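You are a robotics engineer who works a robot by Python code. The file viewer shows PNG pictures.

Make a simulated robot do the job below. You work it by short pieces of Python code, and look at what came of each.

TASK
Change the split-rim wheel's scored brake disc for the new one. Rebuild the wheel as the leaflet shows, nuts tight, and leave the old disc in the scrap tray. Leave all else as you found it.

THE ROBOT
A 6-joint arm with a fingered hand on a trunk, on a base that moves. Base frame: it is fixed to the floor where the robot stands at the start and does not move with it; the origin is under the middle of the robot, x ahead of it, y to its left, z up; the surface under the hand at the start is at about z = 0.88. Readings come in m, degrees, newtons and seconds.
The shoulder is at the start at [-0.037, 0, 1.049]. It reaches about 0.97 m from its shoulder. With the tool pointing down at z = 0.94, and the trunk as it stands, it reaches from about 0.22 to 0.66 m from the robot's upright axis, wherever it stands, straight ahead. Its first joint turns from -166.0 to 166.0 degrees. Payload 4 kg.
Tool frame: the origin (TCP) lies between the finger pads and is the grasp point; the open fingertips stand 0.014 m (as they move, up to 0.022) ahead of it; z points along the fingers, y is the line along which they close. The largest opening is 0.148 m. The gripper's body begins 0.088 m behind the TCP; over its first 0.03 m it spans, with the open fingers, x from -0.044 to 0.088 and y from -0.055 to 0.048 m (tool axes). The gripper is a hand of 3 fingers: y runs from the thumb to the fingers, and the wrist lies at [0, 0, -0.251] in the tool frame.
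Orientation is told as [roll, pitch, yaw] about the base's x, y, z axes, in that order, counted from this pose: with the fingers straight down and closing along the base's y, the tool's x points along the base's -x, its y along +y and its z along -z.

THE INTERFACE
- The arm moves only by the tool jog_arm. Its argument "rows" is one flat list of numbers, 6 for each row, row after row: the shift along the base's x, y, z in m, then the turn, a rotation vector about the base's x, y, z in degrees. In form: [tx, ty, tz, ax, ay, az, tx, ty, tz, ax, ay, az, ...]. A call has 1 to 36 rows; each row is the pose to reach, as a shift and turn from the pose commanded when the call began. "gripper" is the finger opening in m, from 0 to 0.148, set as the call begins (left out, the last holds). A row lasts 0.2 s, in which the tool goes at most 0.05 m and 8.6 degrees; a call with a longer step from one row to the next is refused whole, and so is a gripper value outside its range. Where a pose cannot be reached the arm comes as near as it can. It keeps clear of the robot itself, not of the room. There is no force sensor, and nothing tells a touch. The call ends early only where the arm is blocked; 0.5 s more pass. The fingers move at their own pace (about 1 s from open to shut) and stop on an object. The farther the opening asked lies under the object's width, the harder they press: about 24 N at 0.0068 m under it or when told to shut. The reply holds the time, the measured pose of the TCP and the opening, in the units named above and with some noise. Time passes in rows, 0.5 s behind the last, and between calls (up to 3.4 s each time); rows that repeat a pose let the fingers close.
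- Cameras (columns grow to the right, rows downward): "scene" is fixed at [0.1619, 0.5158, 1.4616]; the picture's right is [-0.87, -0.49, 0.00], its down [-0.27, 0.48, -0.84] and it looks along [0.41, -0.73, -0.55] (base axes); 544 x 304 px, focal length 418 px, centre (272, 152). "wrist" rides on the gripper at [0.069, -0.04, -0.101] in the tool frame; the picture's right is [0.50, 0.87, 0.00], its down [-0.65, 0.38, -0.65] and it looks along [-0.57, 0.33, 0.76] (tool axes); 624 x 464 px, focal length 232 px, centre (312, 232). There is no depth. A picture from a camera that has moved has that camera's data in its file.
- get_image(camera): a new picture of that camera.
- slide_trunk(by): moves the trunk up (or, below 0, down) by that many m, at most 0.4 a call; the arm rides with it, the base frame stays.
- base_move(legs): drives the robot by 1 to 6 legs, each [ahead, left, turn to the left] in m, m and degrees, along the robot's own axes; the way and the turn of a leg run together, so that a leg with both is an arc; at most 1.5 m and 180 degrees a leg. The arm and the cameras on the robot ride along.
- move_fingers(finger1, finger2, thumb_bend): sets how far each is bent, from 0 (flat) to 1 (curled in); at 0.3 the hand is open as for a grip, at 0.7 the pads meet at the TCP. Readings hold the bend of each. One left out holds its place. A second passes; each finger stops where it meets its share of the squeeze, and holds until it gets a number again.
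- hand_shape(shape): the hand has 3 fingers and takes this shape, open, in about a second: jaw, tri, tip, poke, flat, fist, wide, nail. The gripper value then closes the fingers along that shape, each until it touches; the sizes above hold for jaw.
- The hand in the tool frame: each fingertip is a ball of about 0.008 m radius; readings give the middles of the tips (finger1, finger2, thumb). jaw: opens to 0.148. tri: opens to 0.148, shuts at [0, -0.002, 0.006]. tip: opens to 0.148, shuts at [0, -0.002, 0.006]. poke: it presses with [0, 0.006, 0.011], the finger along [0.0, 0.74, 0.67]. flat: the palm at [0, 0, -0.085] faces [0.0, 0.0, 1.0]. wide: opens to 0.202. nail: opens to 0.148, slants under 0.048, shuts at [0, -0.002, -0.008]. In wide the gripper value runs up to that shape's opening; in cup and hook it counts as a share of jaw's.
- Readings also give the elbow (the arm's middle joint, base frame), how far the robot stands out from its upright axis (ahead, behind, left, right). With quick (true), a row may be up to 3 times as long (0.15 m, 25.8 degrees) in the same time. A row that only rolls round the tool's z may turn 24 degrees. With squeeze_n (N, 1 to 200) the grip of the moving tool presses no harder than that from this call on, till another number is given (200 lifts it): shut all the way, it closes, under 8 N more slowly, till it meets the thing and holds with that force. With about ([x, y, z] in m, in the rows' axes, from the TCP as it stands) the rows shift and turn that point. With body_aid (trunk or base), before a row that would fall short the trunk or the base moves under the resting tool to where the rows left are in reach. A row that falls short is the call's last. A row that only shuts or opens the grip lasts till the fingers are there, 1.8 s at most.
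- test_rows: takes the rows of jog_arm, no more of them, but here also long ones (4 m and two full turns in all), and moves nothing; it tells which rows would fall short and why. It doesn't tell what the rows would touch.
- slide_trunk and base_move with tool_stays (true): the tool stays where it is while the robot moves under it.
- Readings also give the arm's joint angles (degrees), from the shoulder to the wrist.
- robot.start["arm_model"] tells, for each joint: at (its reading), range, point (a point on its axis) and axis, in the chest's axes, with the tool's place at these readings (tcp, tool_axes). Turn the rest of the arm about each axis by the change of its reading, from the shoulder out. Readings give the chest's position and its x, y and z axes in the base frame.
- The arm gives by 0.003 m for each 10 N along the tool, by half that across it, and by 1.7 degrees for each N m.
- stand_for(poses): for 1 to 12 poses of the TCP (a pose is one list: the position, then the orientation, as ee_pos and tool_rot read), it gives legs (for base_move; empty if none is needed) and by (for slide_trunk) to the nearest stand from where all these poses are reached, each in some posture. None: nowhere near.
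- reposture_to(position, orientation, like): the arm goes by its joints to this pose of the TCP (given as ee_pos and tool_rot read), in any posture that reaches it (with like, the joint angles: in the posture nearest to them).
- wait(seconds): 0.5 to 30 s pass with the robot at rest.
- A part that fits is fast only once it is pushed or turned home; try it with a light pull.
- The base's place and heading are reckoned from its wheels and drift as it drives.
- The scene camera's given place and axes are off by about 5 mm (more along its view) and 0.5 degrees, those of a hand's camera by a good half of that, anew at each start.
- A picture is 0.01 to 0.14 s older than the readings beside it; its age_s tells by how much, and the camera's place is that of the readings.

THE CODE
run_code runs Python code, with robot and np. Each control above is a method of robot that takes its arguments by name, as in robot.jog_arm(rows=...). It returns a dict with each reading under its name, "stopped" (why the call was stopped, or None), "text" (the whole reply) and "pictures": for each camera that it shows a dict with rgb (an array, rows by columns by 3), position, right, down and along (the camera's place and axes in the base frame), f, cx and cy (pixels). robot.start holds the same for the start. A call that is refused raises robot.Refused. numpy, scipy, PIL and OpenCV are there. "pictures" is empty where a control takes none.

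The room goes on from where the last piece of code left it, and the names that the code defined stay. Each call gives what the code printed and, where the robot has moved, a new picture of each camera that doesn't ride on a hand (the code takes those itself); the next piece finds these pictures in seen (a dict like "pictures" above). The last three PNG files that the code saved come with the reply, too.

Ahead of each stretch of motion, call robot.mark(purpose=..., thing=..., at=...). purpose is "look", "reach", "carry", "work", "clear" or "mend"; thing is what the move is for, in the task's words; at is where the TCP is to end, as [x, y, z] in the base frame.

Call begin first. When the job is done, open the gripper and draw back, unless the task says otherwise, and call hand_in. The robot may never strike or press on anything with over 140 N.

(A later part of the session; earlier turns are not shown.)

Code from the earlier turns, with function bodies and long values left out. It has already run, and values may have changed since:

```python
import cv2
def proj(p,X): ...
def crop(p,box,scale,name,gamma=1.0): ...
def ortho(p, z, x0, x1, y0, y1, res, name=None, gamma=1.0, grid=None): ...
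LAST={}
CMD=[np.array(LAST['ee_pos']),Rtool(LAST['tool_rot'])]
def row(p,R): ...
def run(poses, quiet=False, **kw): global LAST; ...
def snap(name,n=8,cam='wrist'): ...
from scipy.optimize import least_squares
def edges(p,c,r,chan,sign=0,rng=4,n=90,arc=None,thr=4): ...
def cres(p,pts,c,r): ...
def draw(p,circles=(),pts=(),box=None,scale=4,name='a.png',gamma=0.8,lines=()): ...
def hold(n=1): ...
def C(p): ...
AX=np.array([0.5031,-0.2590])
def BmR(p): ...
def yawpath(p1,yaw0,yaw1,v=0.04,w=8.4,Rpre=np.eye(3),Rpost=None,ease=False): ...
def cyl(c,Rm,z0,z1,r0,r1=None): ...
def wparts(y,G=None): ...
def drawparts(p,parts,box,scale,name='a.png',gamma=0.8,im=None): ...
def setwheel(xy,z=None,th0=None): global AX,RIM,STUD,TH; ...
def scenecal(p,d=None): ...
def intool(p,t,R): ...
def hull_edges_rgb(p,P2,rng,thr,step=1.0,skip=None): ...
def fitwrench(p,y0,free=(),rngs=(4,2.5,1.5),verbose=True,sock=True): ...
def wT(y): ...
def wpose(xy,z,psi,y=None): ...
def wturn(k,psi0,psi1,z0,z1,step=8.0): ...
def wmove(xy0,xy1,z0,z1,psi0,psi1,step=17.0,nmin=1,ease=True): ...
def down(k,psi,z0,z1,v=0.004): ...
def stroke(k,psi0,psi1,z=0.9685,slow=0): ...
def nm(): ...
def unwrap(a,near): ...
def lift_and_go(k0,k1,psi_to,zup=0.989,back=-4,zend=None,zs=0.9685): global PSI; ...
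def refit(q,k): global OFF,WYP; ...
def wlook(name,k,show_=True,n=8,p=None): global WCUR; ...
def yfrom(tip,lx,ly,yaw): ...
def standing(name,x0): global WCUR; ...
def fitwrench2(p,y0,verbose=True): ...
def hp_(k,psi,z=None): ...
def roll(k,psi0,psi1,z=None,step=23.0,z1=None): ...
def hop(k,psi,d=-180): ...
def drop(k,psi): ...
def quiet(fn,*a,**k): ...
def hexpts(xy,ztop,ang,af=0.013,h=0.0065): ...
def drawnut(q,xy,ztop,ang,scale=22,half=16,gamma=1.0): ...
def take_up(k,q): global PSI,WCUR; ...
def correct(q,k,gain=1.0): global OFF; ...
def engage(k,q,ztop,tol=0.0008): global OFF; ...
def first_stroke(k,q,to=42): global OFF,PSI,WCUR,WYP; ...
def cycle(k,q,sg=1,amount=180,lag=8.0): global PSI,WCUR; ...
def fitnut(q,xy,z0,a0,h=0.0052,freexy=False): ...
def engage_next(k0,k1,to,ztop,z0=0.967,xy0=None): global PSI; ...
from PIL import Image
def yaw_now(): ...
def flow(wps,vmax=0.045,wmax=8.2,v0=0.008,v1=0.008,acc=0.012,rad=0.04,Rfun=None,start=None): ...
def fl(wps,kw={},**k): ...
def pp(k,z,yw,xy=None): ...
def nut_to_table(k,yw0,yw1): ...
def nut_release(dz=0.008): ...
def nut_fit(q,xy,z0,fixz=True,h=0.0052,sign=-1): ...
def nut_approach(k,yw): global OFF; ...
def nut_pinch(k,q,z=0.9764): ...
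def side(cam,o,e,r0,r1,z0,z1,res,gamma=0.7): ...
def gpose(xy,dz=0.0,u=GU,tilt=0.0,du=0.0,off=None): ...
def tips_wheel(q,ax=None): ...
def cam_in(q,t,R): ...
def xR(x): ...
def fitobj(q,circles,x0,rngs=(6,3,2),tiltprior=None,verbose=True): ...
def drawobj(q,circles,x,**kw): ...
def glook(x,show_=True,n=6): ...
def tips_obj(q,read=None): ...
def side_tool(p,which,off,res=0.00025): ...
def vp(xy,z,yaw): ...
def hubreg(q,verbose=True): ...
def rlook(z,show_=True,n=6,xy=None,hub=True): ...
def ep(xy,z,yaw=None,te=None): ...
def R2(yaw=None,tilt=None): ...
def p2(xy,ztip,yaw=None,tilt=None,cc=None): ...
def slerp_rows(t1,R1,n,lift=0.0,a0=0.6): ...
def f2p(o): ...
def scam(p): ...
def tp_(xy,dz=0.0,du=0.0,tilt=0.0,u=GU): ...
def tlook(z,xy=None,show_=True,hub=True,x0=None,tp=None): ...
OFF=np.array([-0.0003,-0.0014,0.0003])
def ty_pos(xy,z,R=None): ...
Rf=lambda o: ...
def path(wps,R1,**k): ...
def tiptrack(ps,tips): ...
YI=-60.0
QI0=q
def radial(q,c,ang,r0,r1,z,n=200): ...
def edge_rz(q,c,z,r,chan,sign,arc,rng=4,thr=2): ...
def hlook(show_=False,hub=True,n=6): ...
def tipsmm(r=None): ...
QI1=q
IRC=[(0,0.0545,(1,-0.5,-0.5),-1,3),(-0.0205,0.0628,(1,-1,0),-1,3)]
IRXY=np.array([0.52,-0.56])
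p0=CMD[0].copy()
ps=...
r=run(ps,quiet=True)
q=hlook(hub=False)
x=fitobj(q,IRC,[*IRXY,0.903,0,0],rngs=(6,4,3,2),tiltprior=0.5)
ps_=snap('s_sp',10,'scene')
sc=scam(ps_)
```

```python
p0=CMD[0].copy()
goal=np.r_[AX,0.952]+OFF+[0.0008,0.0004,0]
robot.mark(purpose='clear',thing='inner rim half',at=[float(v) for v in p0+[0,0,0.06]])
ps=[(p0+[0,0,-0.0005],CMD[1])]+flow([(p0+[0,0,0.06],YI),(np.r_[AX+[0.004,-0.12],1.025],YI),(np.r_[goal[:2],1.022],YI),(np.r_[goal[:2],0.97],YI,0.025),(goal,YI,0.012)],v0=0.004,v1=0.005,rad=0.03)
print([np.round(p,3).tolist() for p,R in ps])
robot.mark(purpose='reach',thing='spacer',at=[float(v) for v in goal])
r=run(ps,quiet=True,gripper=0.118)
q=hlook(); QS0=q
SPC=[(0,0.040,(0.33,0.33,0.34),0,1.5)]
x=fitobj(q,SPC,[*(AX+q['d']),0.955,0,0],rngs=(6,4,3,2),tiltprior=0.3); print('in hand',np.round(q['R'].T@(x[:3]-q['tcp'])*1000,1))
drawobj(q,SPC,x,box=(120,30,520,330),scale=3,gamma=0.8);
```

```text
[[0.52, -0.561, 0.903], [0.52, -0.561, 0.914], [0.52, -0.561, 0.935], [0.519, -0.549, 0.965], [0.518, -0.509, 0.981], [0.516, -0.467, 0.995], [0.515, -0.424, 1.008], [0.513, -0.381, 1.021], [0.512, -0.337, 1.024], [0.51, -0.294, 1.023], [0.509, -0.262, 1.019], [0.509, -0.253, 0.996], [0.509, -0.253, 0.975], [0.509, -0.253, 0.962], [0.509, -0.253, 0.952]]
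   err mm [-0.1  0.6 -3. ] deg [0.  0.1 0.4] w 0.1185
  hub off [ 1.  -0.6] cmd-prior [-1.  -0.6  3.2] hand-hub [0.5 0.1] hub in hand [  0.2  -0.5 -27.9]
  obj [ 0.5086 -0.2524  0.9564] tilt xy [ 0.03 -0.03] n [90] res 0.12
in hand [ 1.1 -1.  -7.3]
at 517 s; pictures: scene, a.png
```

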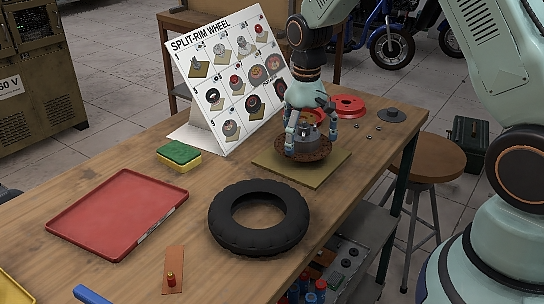

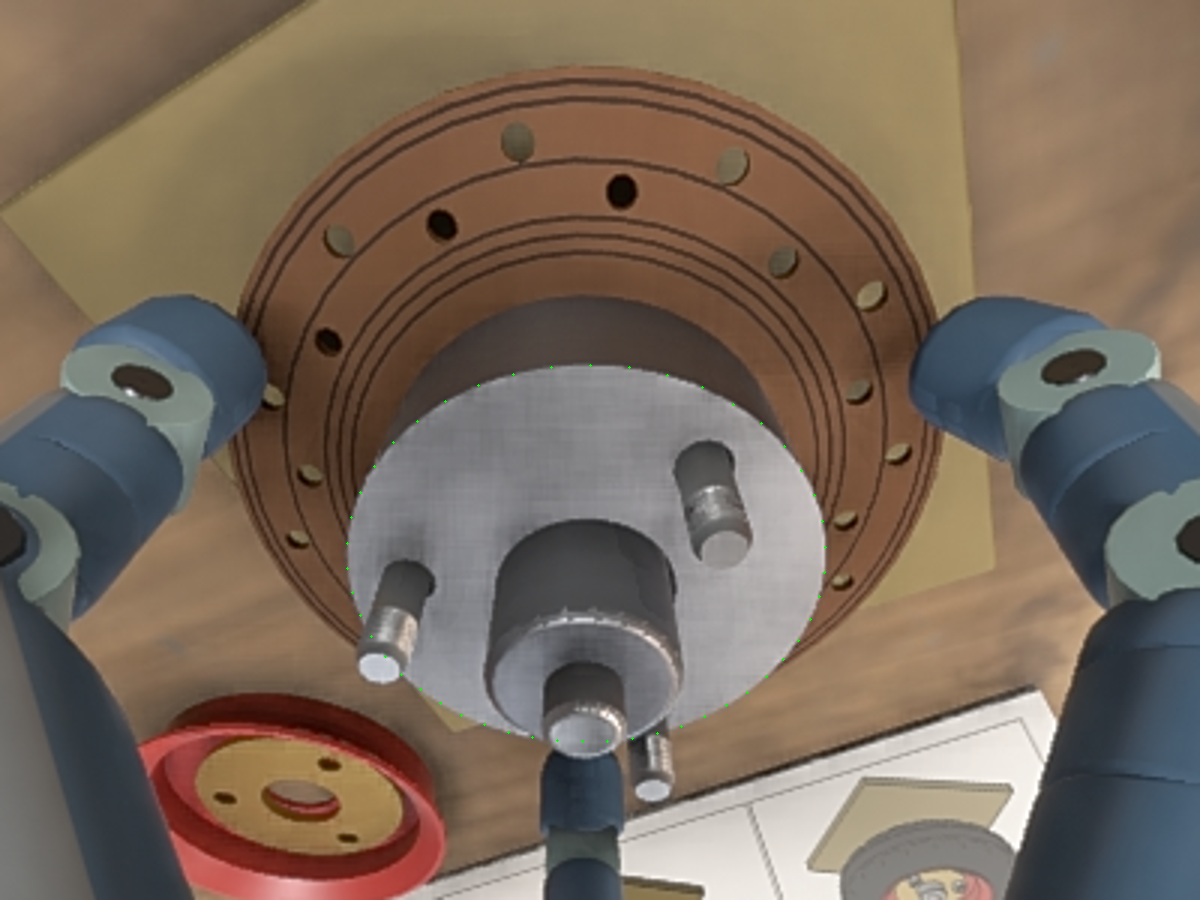

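```python
r=run(hold(1),quiet=True,gripper=0.06); print(r['bend'],tipsmm())
q=hlook(); QS1=q
x=fitobj(q,SPC,[*(AX+q['d']),0.956,0,0],rngs=(6,4,3,2),tiltprior=0.3); print('in hand',np.round(q['R'].T@(x[:3]-q['tcp'])*1000,1))
drawobj(q,SPC,x,box=(120,30,520,330),scale=3,gamma=0.8);
SPXY=np.array([0.635,-0.09])
```

```text
err mm [ 0.2  0.3 -3.3] deg [0.  0.1 0.4] w 0.0734
[0.51, 0.51, 0.5] [[39.0, 22.5, 4.7], [-38.2, 21.1, 6.1], [0.0, -44.8, 5.8]]
  hub off [ 1.2 -0.7] cmd-prior [-1.2 -0.2  3.5] hand-hub [ 0.5 -0.1] hub in hand [  0.4  -0.4 -28.2]
  obj [ 0.5084 -0.2528  0.9564] tilt xy [-0.06 -0.04] n [90] res 0.14
in hand [ 1.2 -1.5 -7.6]
at 519 s; pictures: scene, a.png
```

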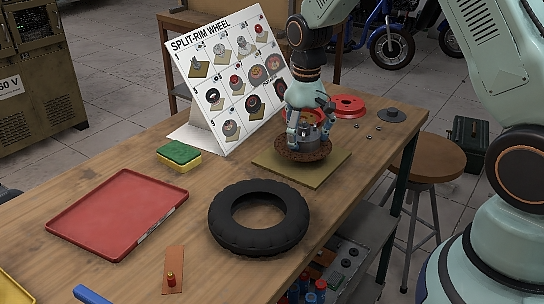

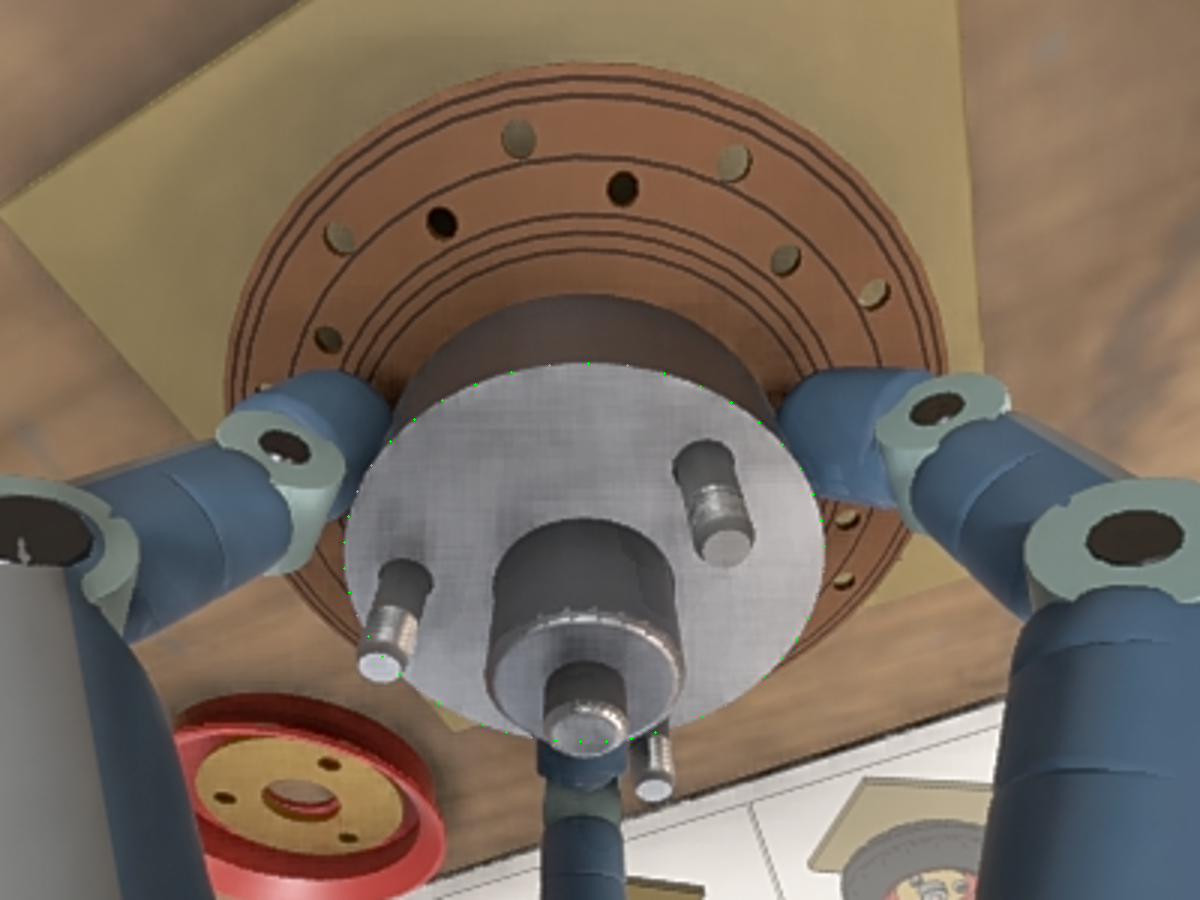

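```python
c=x[:2]
print('spacer foot'); edge_rz(q,c,0.928,0.04,(1,0,-1),1,(125,175),rng=6)
print('disc'); edge_rz(q,c,0.928,0.07,(0,1,0),1,(110,190),rng=4)
print(LAST['chest position'],LAST['trunk travel left (down, up)'])
SP_CMD=(CMD[0].copy(),CMD[1].copy())
p0=CMD[0].copy()
robot.mark(purpose='carry',thing='spacer',at=[0.635,-0.09,0.90])
ps=[(p0+[0.0007,0.0002,dz],CMD[1]) for dz in (0.005,0.015,0.028,0.042,0.056)]
r=run(ps,quiet=True)
q=hlook(hub=False); QS2=q
x=fitobj(q,SPC,[*AX,1.011,0,0],rngs=(6,4,3,2),tiltprior=0.3); print('in hand',np.round(q['R'].T@(x[:3]-q['tcp'])*1000,1),'cmd-prior',np.round((CMD[0]-q['tcp'])*1000,1))
drawobj(q,SPC,x,box=(120,30,520,330),scale=3,gamma=0.8);
```

```text
spacer foot
40 [(0.924, 0.0392), (0.928, 0.0403), (0.932, 0.0415)]
disc
40 [(0.924, 0.0688), (0.928, 0.069), (0.932, 0.0691)]
[0.0319, -0.0614, 1.155] [-0.299, 0.018]
   err mm [0.8 0.7 0.9] deg [0.  0.1 0.4] w 0.0731
  obj [ 0.5085 -0.2525  1.0166] tilt xy [-0.09  0.1 ] n [90] res 0.13
in hand [ 1.1 -1.4 -7.4] cmd-prior [-0.5 -0.5 -0.9]
at 520 s; pictures: scene, a.png
```

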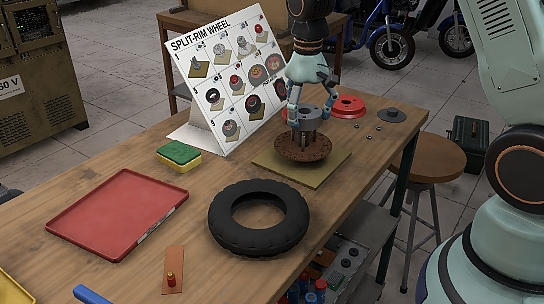

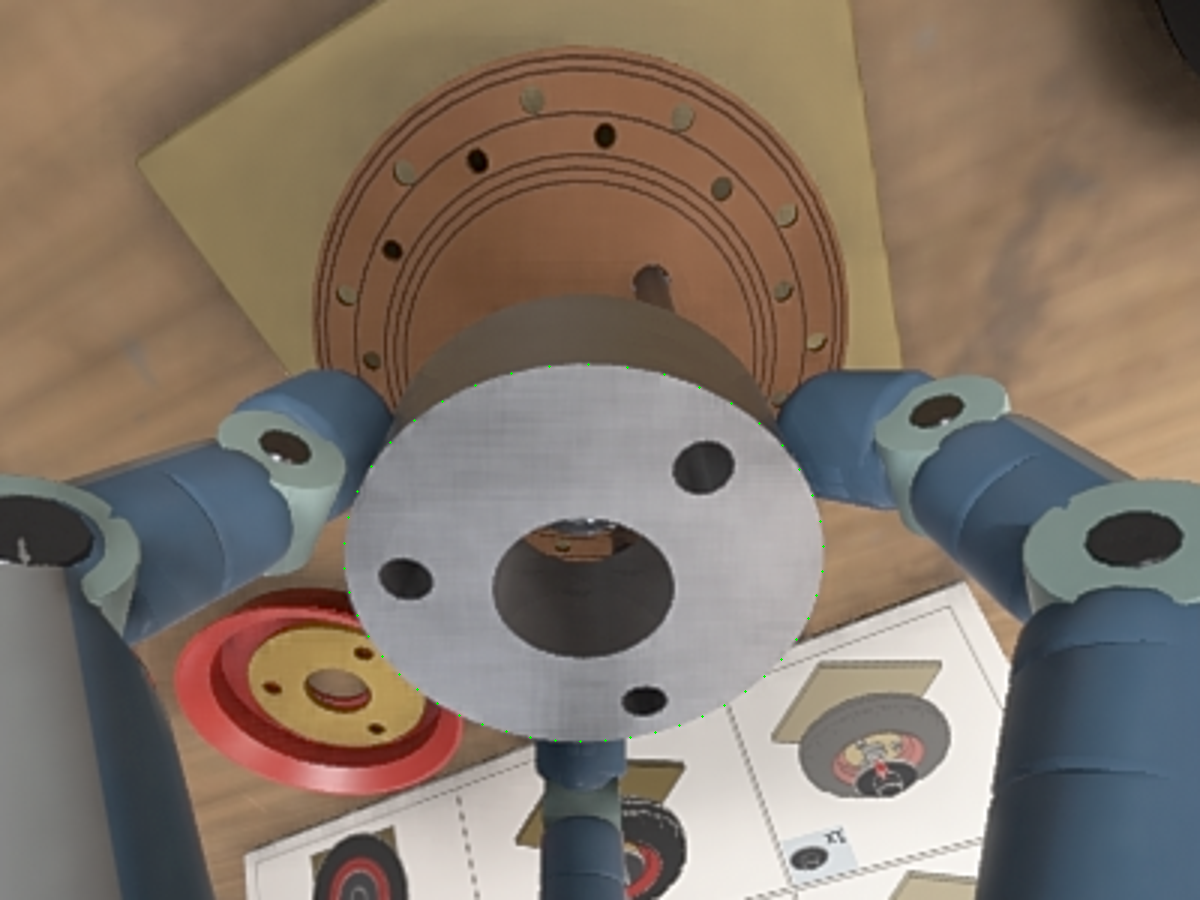

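```python
p0=CMD[0].copy()
ps=flow([(p0+[0,0,0.022],YI),(np.r_[SPXY+[-0.035,-0.045],1.02],YI),(np.r_[SPXY,0.98]+OFF,YI),(np.r_[SPXY,0.912]+OFF,YI,0.03),(np.r_[SPXY,0.9012]+OFF,YI,0.006)],v1=0.003,rad=0.02)
print([np.round(p,3).tolist() for p,R in ps])
r=run(ps,quiet=True)
q=hlook(hub=False); QS3=q; SP_TAB=(CMD[0].copy(),CMD[1].copy())
x=fitobj(q,SPC,[*SPXY,0.909,0,0],rngs=(6,4,3,2),tiltprior=0.3); print('in hand',np.round(q['R'].T@(x[:3]-q['tcp'])*1000,1),'cmd-prior',np.round((CMD[0]-q['tcp'])*1000,1))
drawobj(q,SPC,x,scale=2,gamma=0.8);
ps_=snap('s_d',10,'scene'); sc=scam(ps_)
draw(sc,circles=[np.r_[AX,0.927,0.07],np.r_[AX,0.923,0.07],np.r_[AX,0.977,0.015]],box=(260,105,350,180),scale=12,name='b.png',gamma=0.7);
```

```text
[[0.51, -0.253, 1.021], [0.522, -0.238, 1.029], [0.543, -0.21, 1.027], [0.569, -0.176, 1.024], [0.595, -0.142, 1.02], [0.618, -0.113, 1.0], [0.633, -0.094, 0.976], [0.635, -0.091, 0.948], [0.635, -0.091, 0.925], [0.635, -0.091, 0.913], [0.635, -0.091, 0.907], [0.635, -0.091, 0.902]]
   err mm [0.7 0.  1.8] deg [0.  0.  0.4] w 0.0728
  obj [ 0.6341 -0.0907  0.911 ] tilt xy [-0.01 -0.12] n [90] res 0.11
in hand [ 1.  -0.9 -7.6] cmd-prior [-0.6 -0.3 -1.9]
at 523 s; pictures: scene, a.png, b.png
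```

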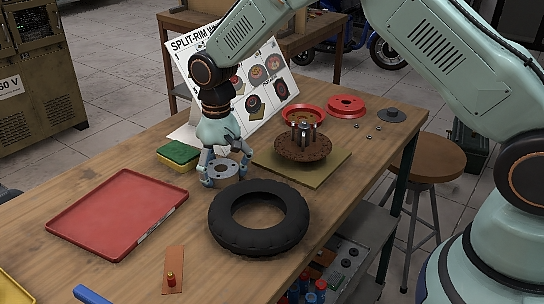

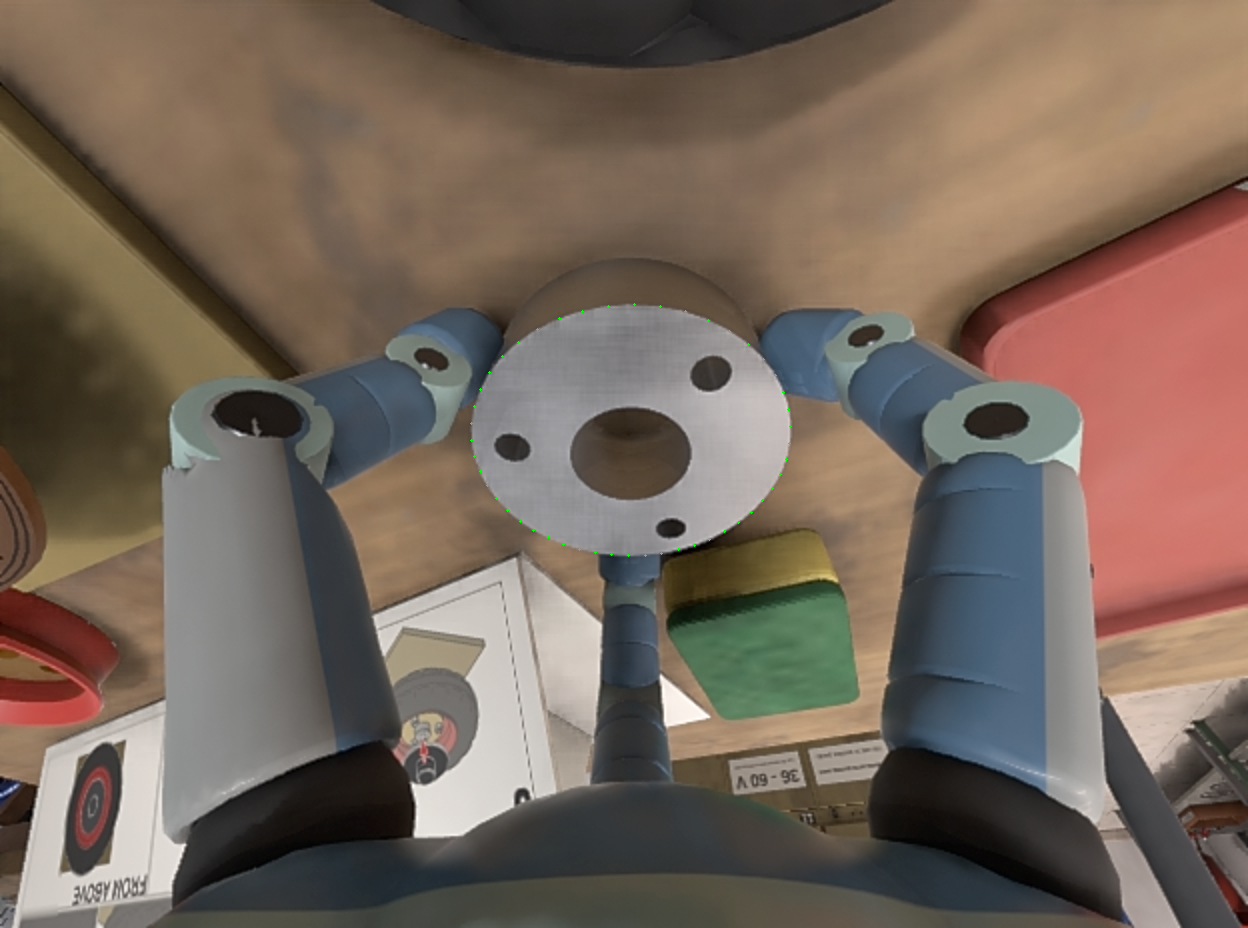

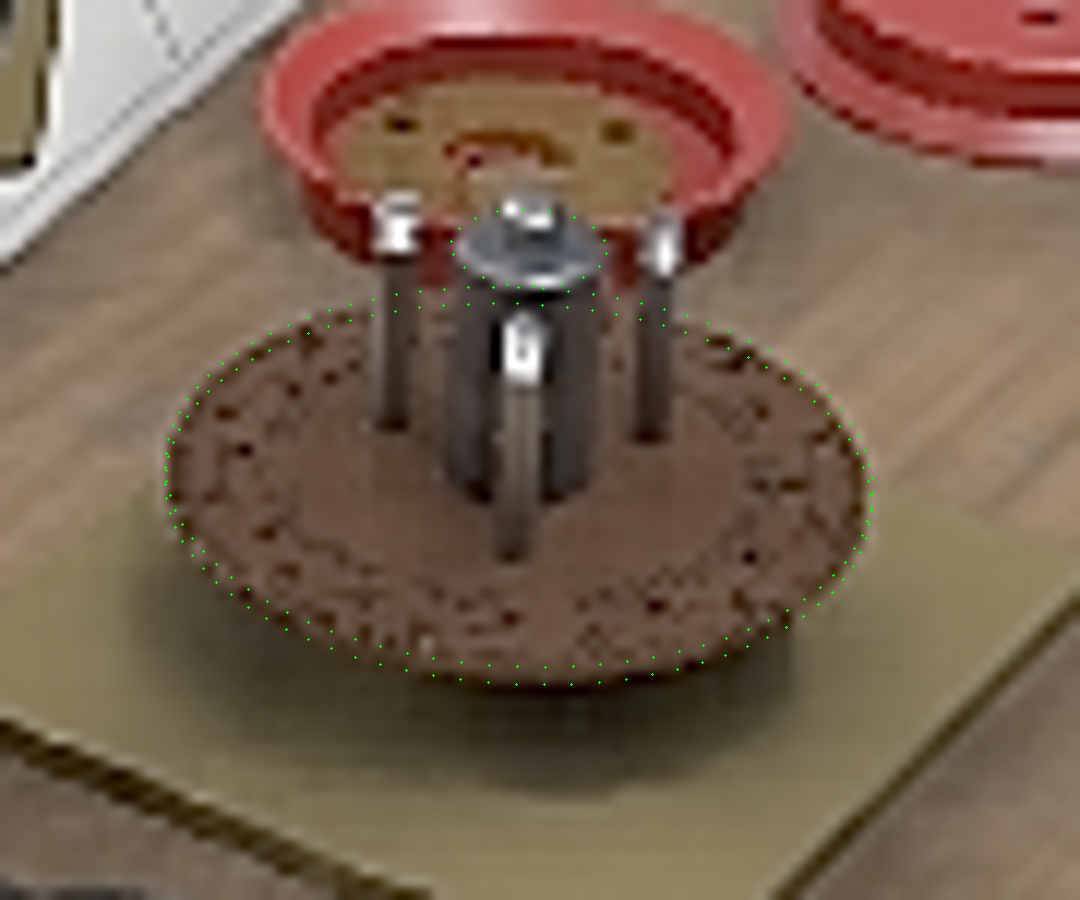

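```python
for xy in ((0.752,0.08),(0.755,0.09),(0.748,0.075)):
    for yw in (-30,):
        print(xy,robot.test_rows(rows=[float(v) for p,R in [vp(xy,0.96,yw),vp(xy,0.897,yw)] for v in row(p,R)])['text'][:260])
ortho(sc,0.895,0.62,0.90,-0.05,0.26,0.0004,'b.png',0.8,0.02)
# label, rectified on the tray's front wall
a=snap('s_lab',30,'scene'); sl=scam(a)
ys=np.arange(0.17,0.02,-0.0002); zs=np.arange(0.905,0.87,-0.0002); Z,Y=np.meshgrid(zs,ys,indexing='ij')
uv=proj(sl,np.stack([0.657+0*Y-0.04*(Y-0.1),Y,Z],-1)).astype(np.float32)
Image.fromarray(cv2.remap(sl['rgb'],uv[...,0]-0.5,uv[...,1]-0.5,cv2.INTER_LANCZOS4)).save('a.png')
```

```text
(0.752, 0.08) every row is in reach
fingertips at the last pose, as now bent (base frame): [[0.73, 0.118, 0.892], [0.795, 0.079, 0.891], [0.729, 0.04, 0.892]]
(0.755, 0.09) every row is in reach
fingertips at the last pose, as now bent (base frame): [[0.733, 0.128, 0.892], [0.798, 0.089, 0.891], [0.732, 0.05, 0.892]]
(0.748, 0.075) every row is in reach
fingertips at the last pose, as now bent (base frame): [[0.726, 0.113, 0.892], [0.791, 0.074, 0.891], [0.725, 0.035, 0.892]]
at 523 s; pictures: scene, b.png, a.png
```

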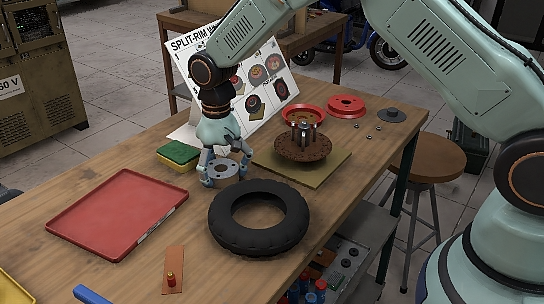

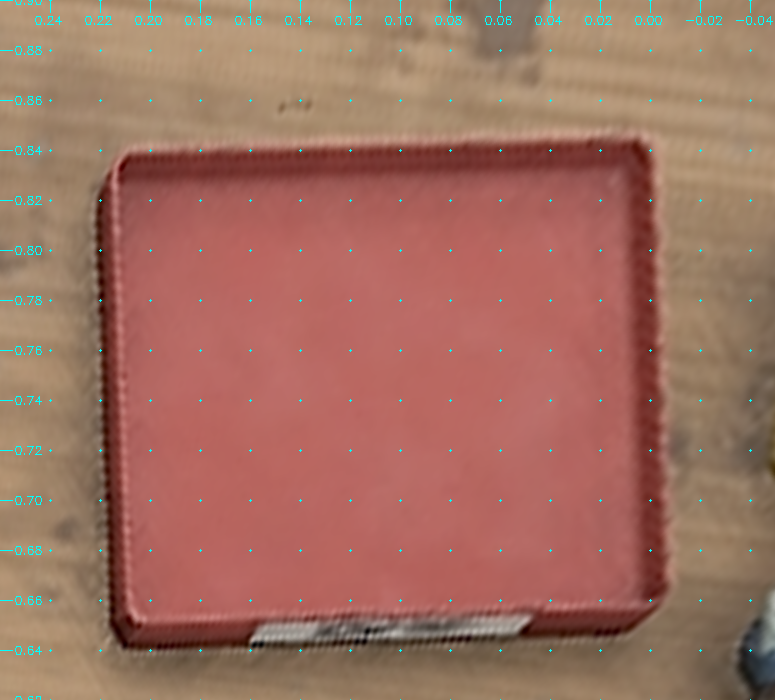

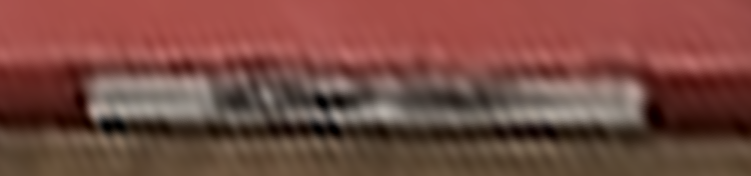

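```python
p0=CMD[0].copy()
goal=np.r_[AX,1.005]+OFF+[0.0008,0.0004,0]
robot.mark(purpose='clear',thing='spacer',at=[float(v) for v in p0+[0,0,0.06]])
ps=[(p0+[0,0,0.001],CMD[1])]+flow([(p0+[0,0,0.06],YI),(np.r_[AX+[0.055,0.07],1.025],YI),(np.r_[goal[:2],1.025],YI),(goal,YI,0.02)],v0=0.004,v1=0.006,rad=0.025)
print([np.round(p,3).tolist() for p,R in ps])
robot.mark(purpose='reach',thing='scored brake disc',at=[float(AX[0]),float(AX[1]),0.932])
r=run(ps,quiet=True,gripper=0.10)
q=hlook(); QD0=q
DC=[(0,0.069,(-0.3,1,-0.7),1,2)]
x=fitobj(q,DC,[*(AX+q['d']),0.926,0,0],rngs=(6,4,3,2),tiltprior=0.3); print('in hand',np.round(q['R'].T@(x[:3]-q['tcp'])*1000,1))
drawobj(q,DC,x,box=(170,10,470,260),scale=4,gamma=0.8);
```

```text
[[0.635, -0.091, 0.902], [0.635, -0.091, 0.911], [0.635, -0.091, 0.931], [0.63, -0.097, 0.961], [0.61, -0.123, 0.984], [0.587, -0.153, 1.004], [0.563, -0.183, 1.022], [0.538, -0.216, 1.025], [0.519, -0.241, 1.025], [0.509, -0.253, 1.016], [0.509, -0.253, 1.005]]
   err mm [-0.5 -0.2  1.5] deg [0.  0.1 0.4] w 0.0992
  hub off [ 0.9 -0.7] cmd-prior [ 0.3  0.1 -1.3] hand-hub [-0.6 -0.4] hub in hand [-0.1  0.8 29.6]
  obj [ 0.507  -0.2519  0.9292] tilt xy [-0.01 -0.05] n [78] res 0.12
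in hand [ 2.2 -0.7 77.4]
at 526 s; pictures: scene, a.png
```

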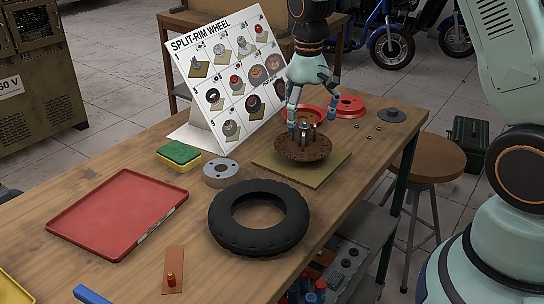

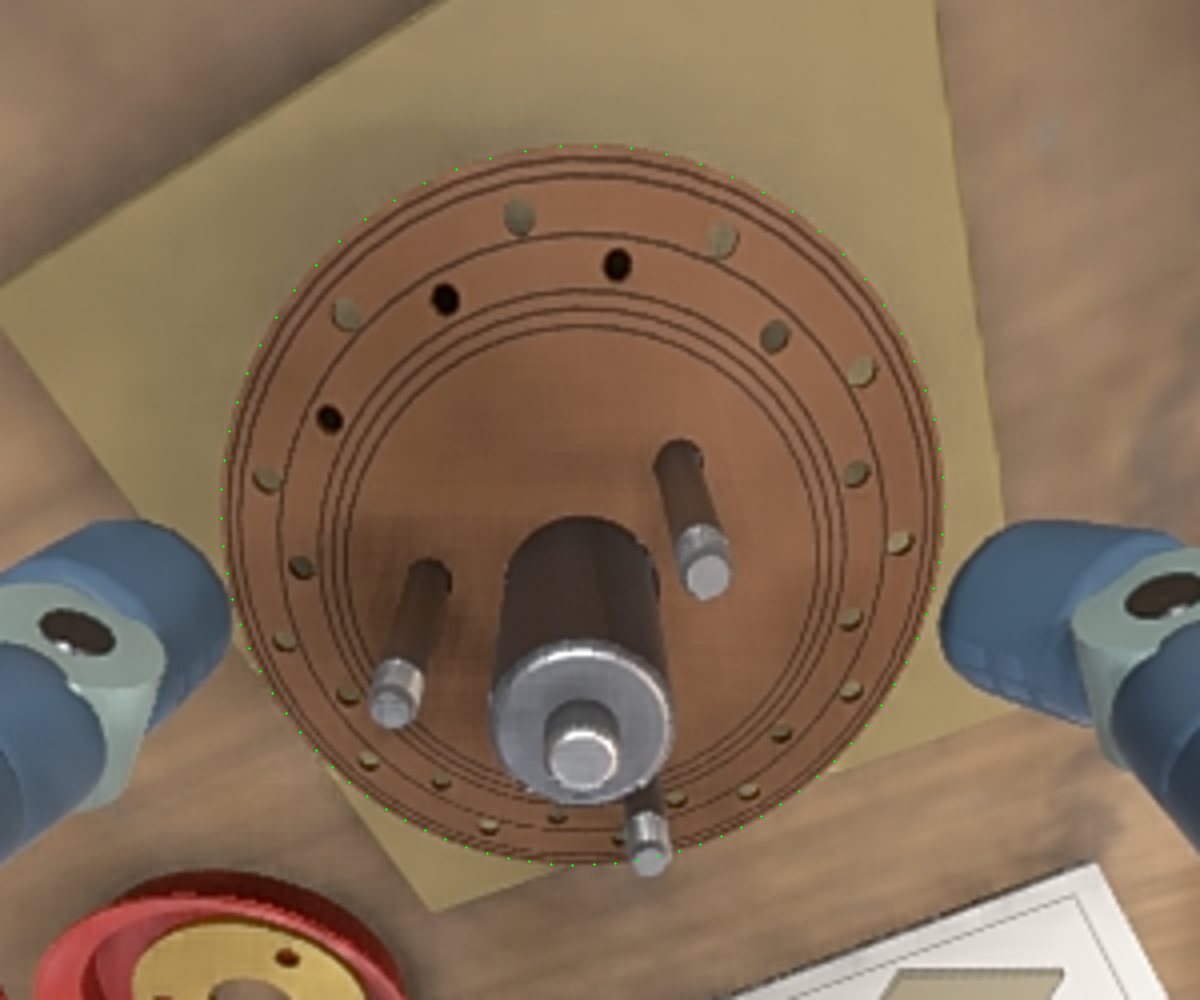

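```python
for qq in (QD0,QS0,QS1,QI0,QI1):
    c=AX+hubreg(qq); xx=np.array([0.926,0.07])
    for rng in (4,2.5):
        e=edges(qq,np.r_[c,xx[0]],xx[1],(-0.3,1,-0.7),1,rng,thr=2,arc=None if qq is QD0 else (80,220))
        s=least_squares(lambda y:cres(qq,e,np.r_[c,y[0]],y[1]),xx,loss='cauchy',f_scale=0.4,x_scale=1e-3); xx=s.x
    print(np.round(xx,4),len(e),np.round(np.median(np.abs(s.fun)),2))
```

```text
[0.9227 0.0715] 78 0.16
[0.9236 0.071 ] 75 0.13
[0.9235 0.0712] 88 0.13
[0.924  0.0709] 90 0.13
[0.924  0.0715] 80 0.17
at 526 s; pictures: none, as the robot has not moved
```

```python
DC=[(0,0.070,(-0.3,1,-0.7),1,2)]
p0=CMD[0].copy()
ps=flow([(np.r_[p0[:2]+[0.0005,0.0004],0.945],YI,0.022),(np.r_[p0[:2]+[0.0005,0.0004],0.931],YI,0.01)],v0=0.008,v1=0.004)
print([np.round(p[2],3) for p,R in ps])
r=run(ps,quiet=True,gripper=0.16); print(r['bend'],tipsmm())
q=hlook(); QD1=q
x=fitobj(q,DC,[*(AX+q['d']),0.926,0,0],rngs=(6,4,3,2),tiltprior=0.3); print('in hand',np.round(q['R'].T@(x[:3]-q['tcp'])*1000,1))
drawobj(q,DC,x,box=(60,20,560,370),scale=2.6,gamma=0.8);
```

```text
[np.float64(0.992), np.float64(0.97), np.float64(0.95), np.float64(0.939), np.float64(0.931)]
   err mm [-1.7 -0.4  0.2] deg [0.  0.1 0.4] w 0.155
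[0.25, 0.25, 0.23] [[75.5, 44.0, 2.4], [-75.7, 43.5, 3.9], [-0.5, -88.0, 3.0]]
  hub off [ 1.1 -1.4] cmd-prior [0.8 0.4 0.1] hand-hub [-0.8  0.4] hub in hand [ -0.7   0.5 -46.1]
  obj [ 0.5076 -0.2525  0.9268] tilt xy [-0.02 -0.07] n [69] res 0.14
in hand [ 1.4 -0.6  4.1]
at 527 s; pictures: scene, a.png
```

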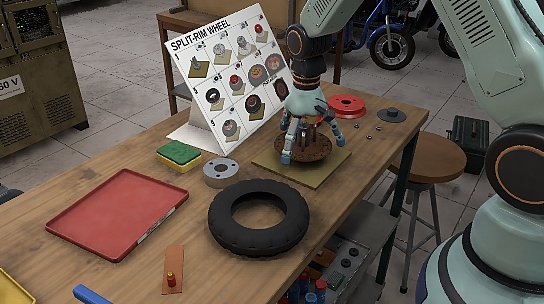

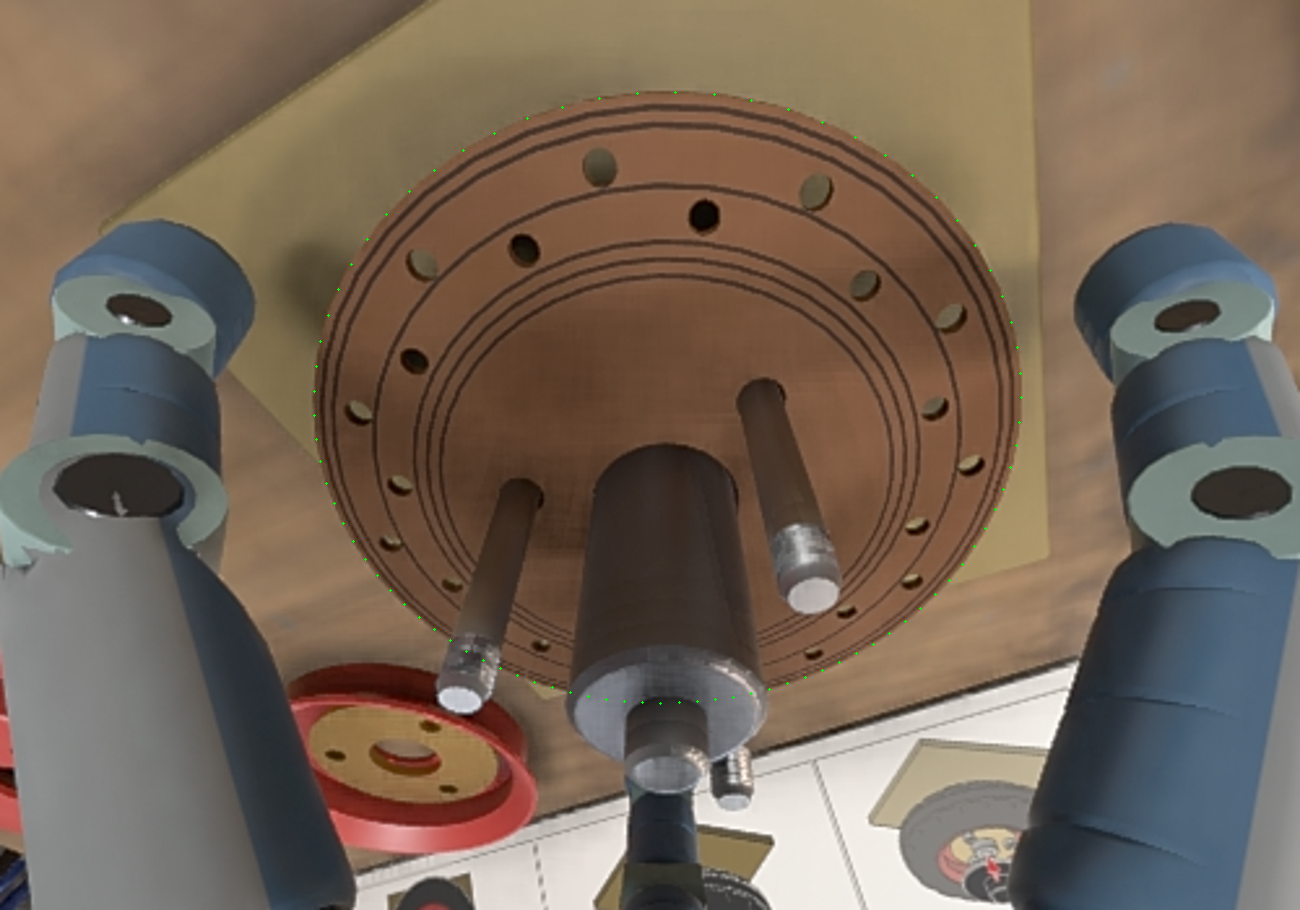

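```python
r=run(hold(1),quiet=True,gripper=0.122); print(r['bend'],tipsmm())
q=hlook(); QD2=q; D_CMD=(CMD[0].copy(),CMD[1].copy())
x=fitobj(q,DC,[*(AX+q['d']),0.926,0,0],rngs=(6,4,3,2),tiltprior=0.3); print('in hand',np.round(q['R'].T@(x[:3]-q['tcp'])*1000,1))
drawobj(q,DC,x,box=(60,20,560,370),scale=2.6,gamma=0.8);
```

```text
err mm [-0.3  0.6  0.8] deg [-0.1  0.   0.5] w 0.1354
[0.35, 0.35, 0.33] [[63.7, 35.2, 6.9], [-62.6, 35.6, 5.6], [-0.1, -76.1, 7.2]]
  hub off [ 1.3 -1.5] cmd-prior [-0.5 -0.2  0.1] hand-hub [0.3 1.1] hub in hand [ -0.9  -0.9 -46.1]
  obj [ 0.5068 -0.2532  0.9266] tilt xy [-0.07 -0.13] n [60] res 0.15
in hand [ 1.2 -3.1  4.3]
at 528 s; pictures: scene, a.png
```

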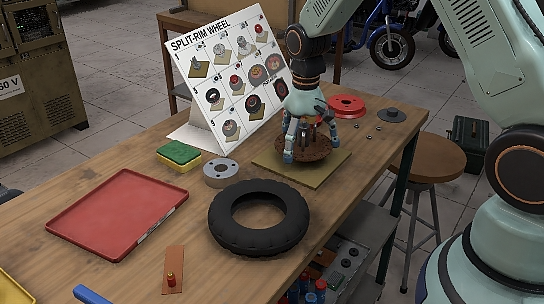

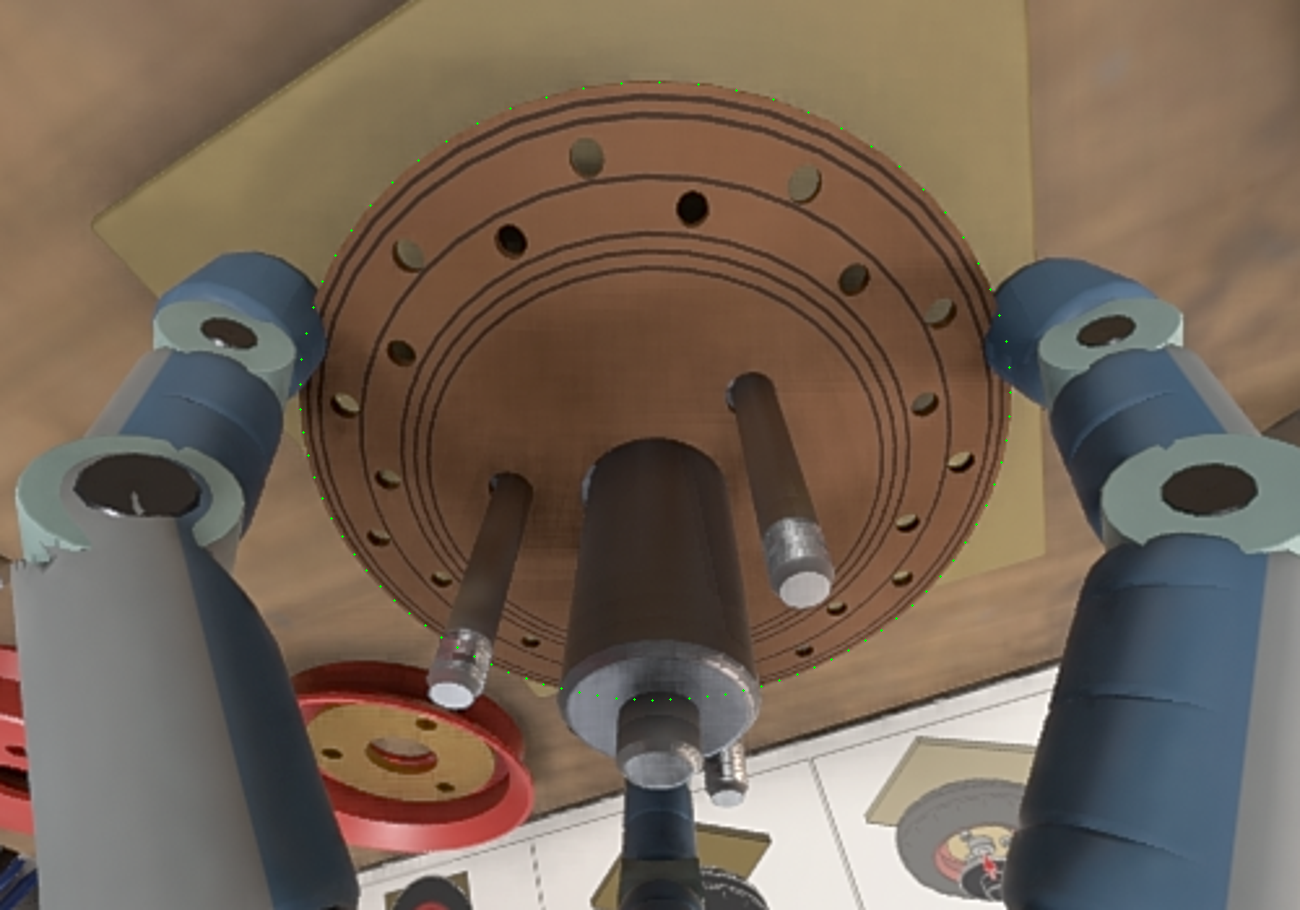

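```python
p0=CMD[0].copy()
robot.mark(purpose='carry',thing='scored brake disc',at=[0.749,0.09,0.897])
ps=[(p0+[0.0019,0.001,dz],CMD[1]) for dz in (0.003,0.011,0.022,0.032,0.04)]
r=run(ps,quiet=True)
q=hlook(); QD3=q
x=fitobj(q,DC,[*(AX+q['d']),0.966,0,0],rngs=(6,4,3,2),tiltprior=1); print('in hand',np.round(q['R'].T@(x[:3]-q['tcp'])*1000,1))
drawobj(q,DC,x,box=(60,20,560,370),scale=2.6,gamma=0.8);
```

```text
err mm [-1.2  0.7 -0.8] deg [-0.2 -0.1  0.5] w 0.1348
  hub off [ 0.4 -0.5] cmd-prior [ 0.7 -1.   1. ] hand-hub [1.8 1.9] hub in hand [-0.7 -2.5 -7. ]
  obj [ 0.5073 -0.2524  0.9642] tilt xy [ 0.05 -0.86] n [43] res 0.14
in hand [ 0.6 -3.6  5.7]
at 529 s; pictures: scene, a.png
```

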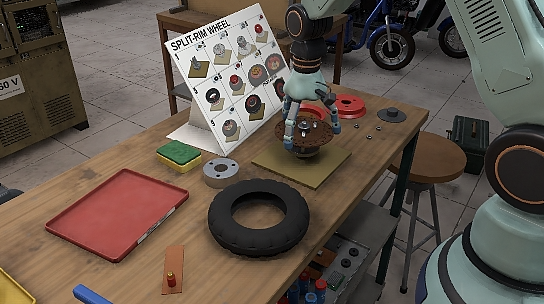

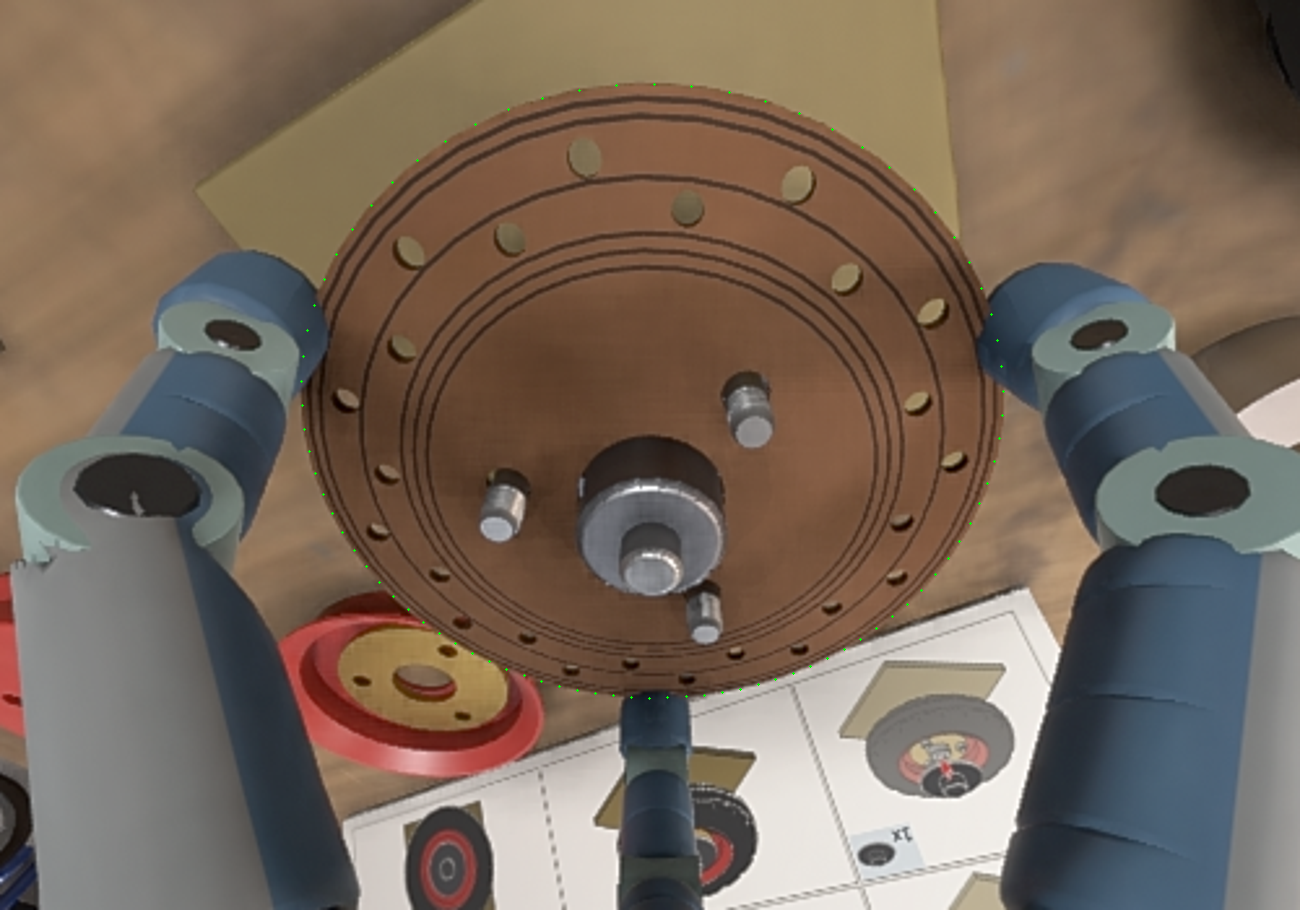

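```python
p0=CMD[0].copy(); SCXY=np.array([0.750,0.092])
ps=flow([(np.r_[p0[:2],0.998],YI,0.012),(np.r_[p0[:2],1.022],YI,0.025),(np.r_[AX+[0.09,0.13],1.012],YI),(np.r_[SCXY,0.955]+OFF,YI),(np.r_[SCXY,0.91]+OFF,YI,0.025),(np.r_[SCXY,0.8985]+OFF,YI,0.006)],v0=0.006,v1=0.003,rad=0.025,acc=0.01)
print([np.round(p,3).tolist() for p,R in ps])
tx=robot.test_rows(rows=[float(v) for p,R in ps for v in row(p,R)])['text']; print(tx)
if tx.startswith('every'):
    r=run(ps,quiet=True); print(r['joint angles'],r['bend'],r['chest position'])
    q=hlook(hub=False); QD4=q
    DC2=[(0,0.070,(1,-1,0),1,2)]
    x=fitobj(q,DC2,[*(SCXY+[-0.003,-0.001]),0.893,0,0],rngs=(6,4,3,2),tiltprior=1); print('in hand',np.round(q['R'].T@(x[:3]-q['tcp'])*1000,1),'cmd-prior',np.round((CMD[0]-q['tcp'])*1000,1))
    drawobj(q,DC2,x,scale=2,gamma=0.8);
```

```text
[[0.511, -0.252, 0.981], [0.511, -0.252, 0.992], [0.511, -0.252, 1.005], [0.516, -0.245, 1.021], [0.533, -0.22, 1.02], [0.555, -0.188, 1.017], [0.578, -0.152, 1.014], [0.603, -0.117, 1.01], [0.627, -0.082, 1.001], [0.651, -0.048, 0.992], [0.676, -0.014, 0.983], [0.7, 0.021, 0.974], [0.723, 0.053, 0.965], [0.742, 0.079, 0.958], [0.75, 0.09, 0.939], [0.75, 0.091, 0.92], [0.75, 0.091, 0.91], [0.75, 0.091, 0.904], [0.75, 0.091, 0.899]]
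every row is in reach
fingertips at the last pose, as now bent (base frame): [[0.749, 0.164, 0.892], [0.812, 0.053, 0.892], [0.683, 0.052, 0.892]]
   err mm [-0.3  0.9  0.6] deg [-0.1  0.1  0.3] w 0.1197
[-12.2, 65.8, 0.0, 38.9, -1.4, 69.7, -17.3] [0.37, 0.37, 0.38] [0.0318, -0.0613, 1.155]
  obj [0.7441 0.0929 0.8976] tilt xy [ 0.04 -0.05] n [8] res 0.21
in hand [ 4.3 -3.8  1.4] cmd-prior [ 0.2 -0.5 -0.2]
at 534 s; pictures: scene, a.png
```

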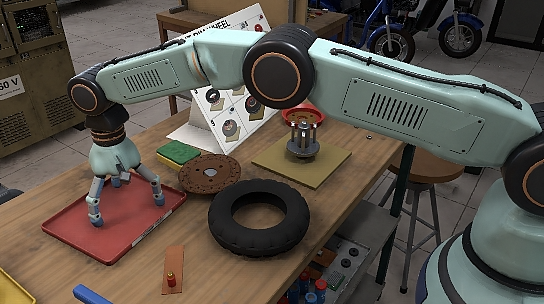

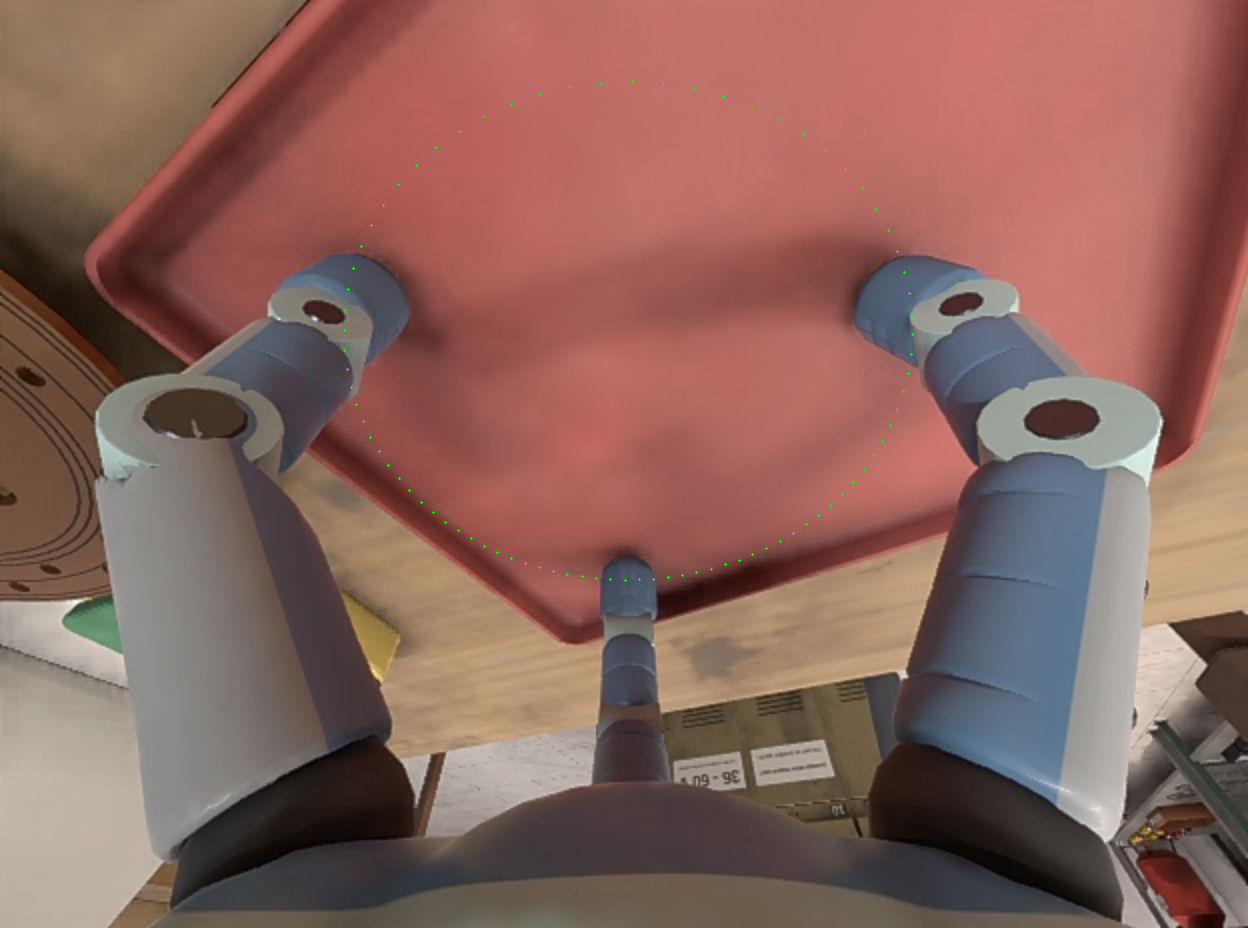

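```python
a=snap('s_drop',12,'scene'); sc=scam(a)
ortho(sc,0.914,0.52,0.86,-0.24,0.10,0.0004,'b.png',0.7,0.02)
crop(a,(140,125,270,215),9,'a.png',0.7)
```

```text
at 534 s; pictures: b.png, a.png
```

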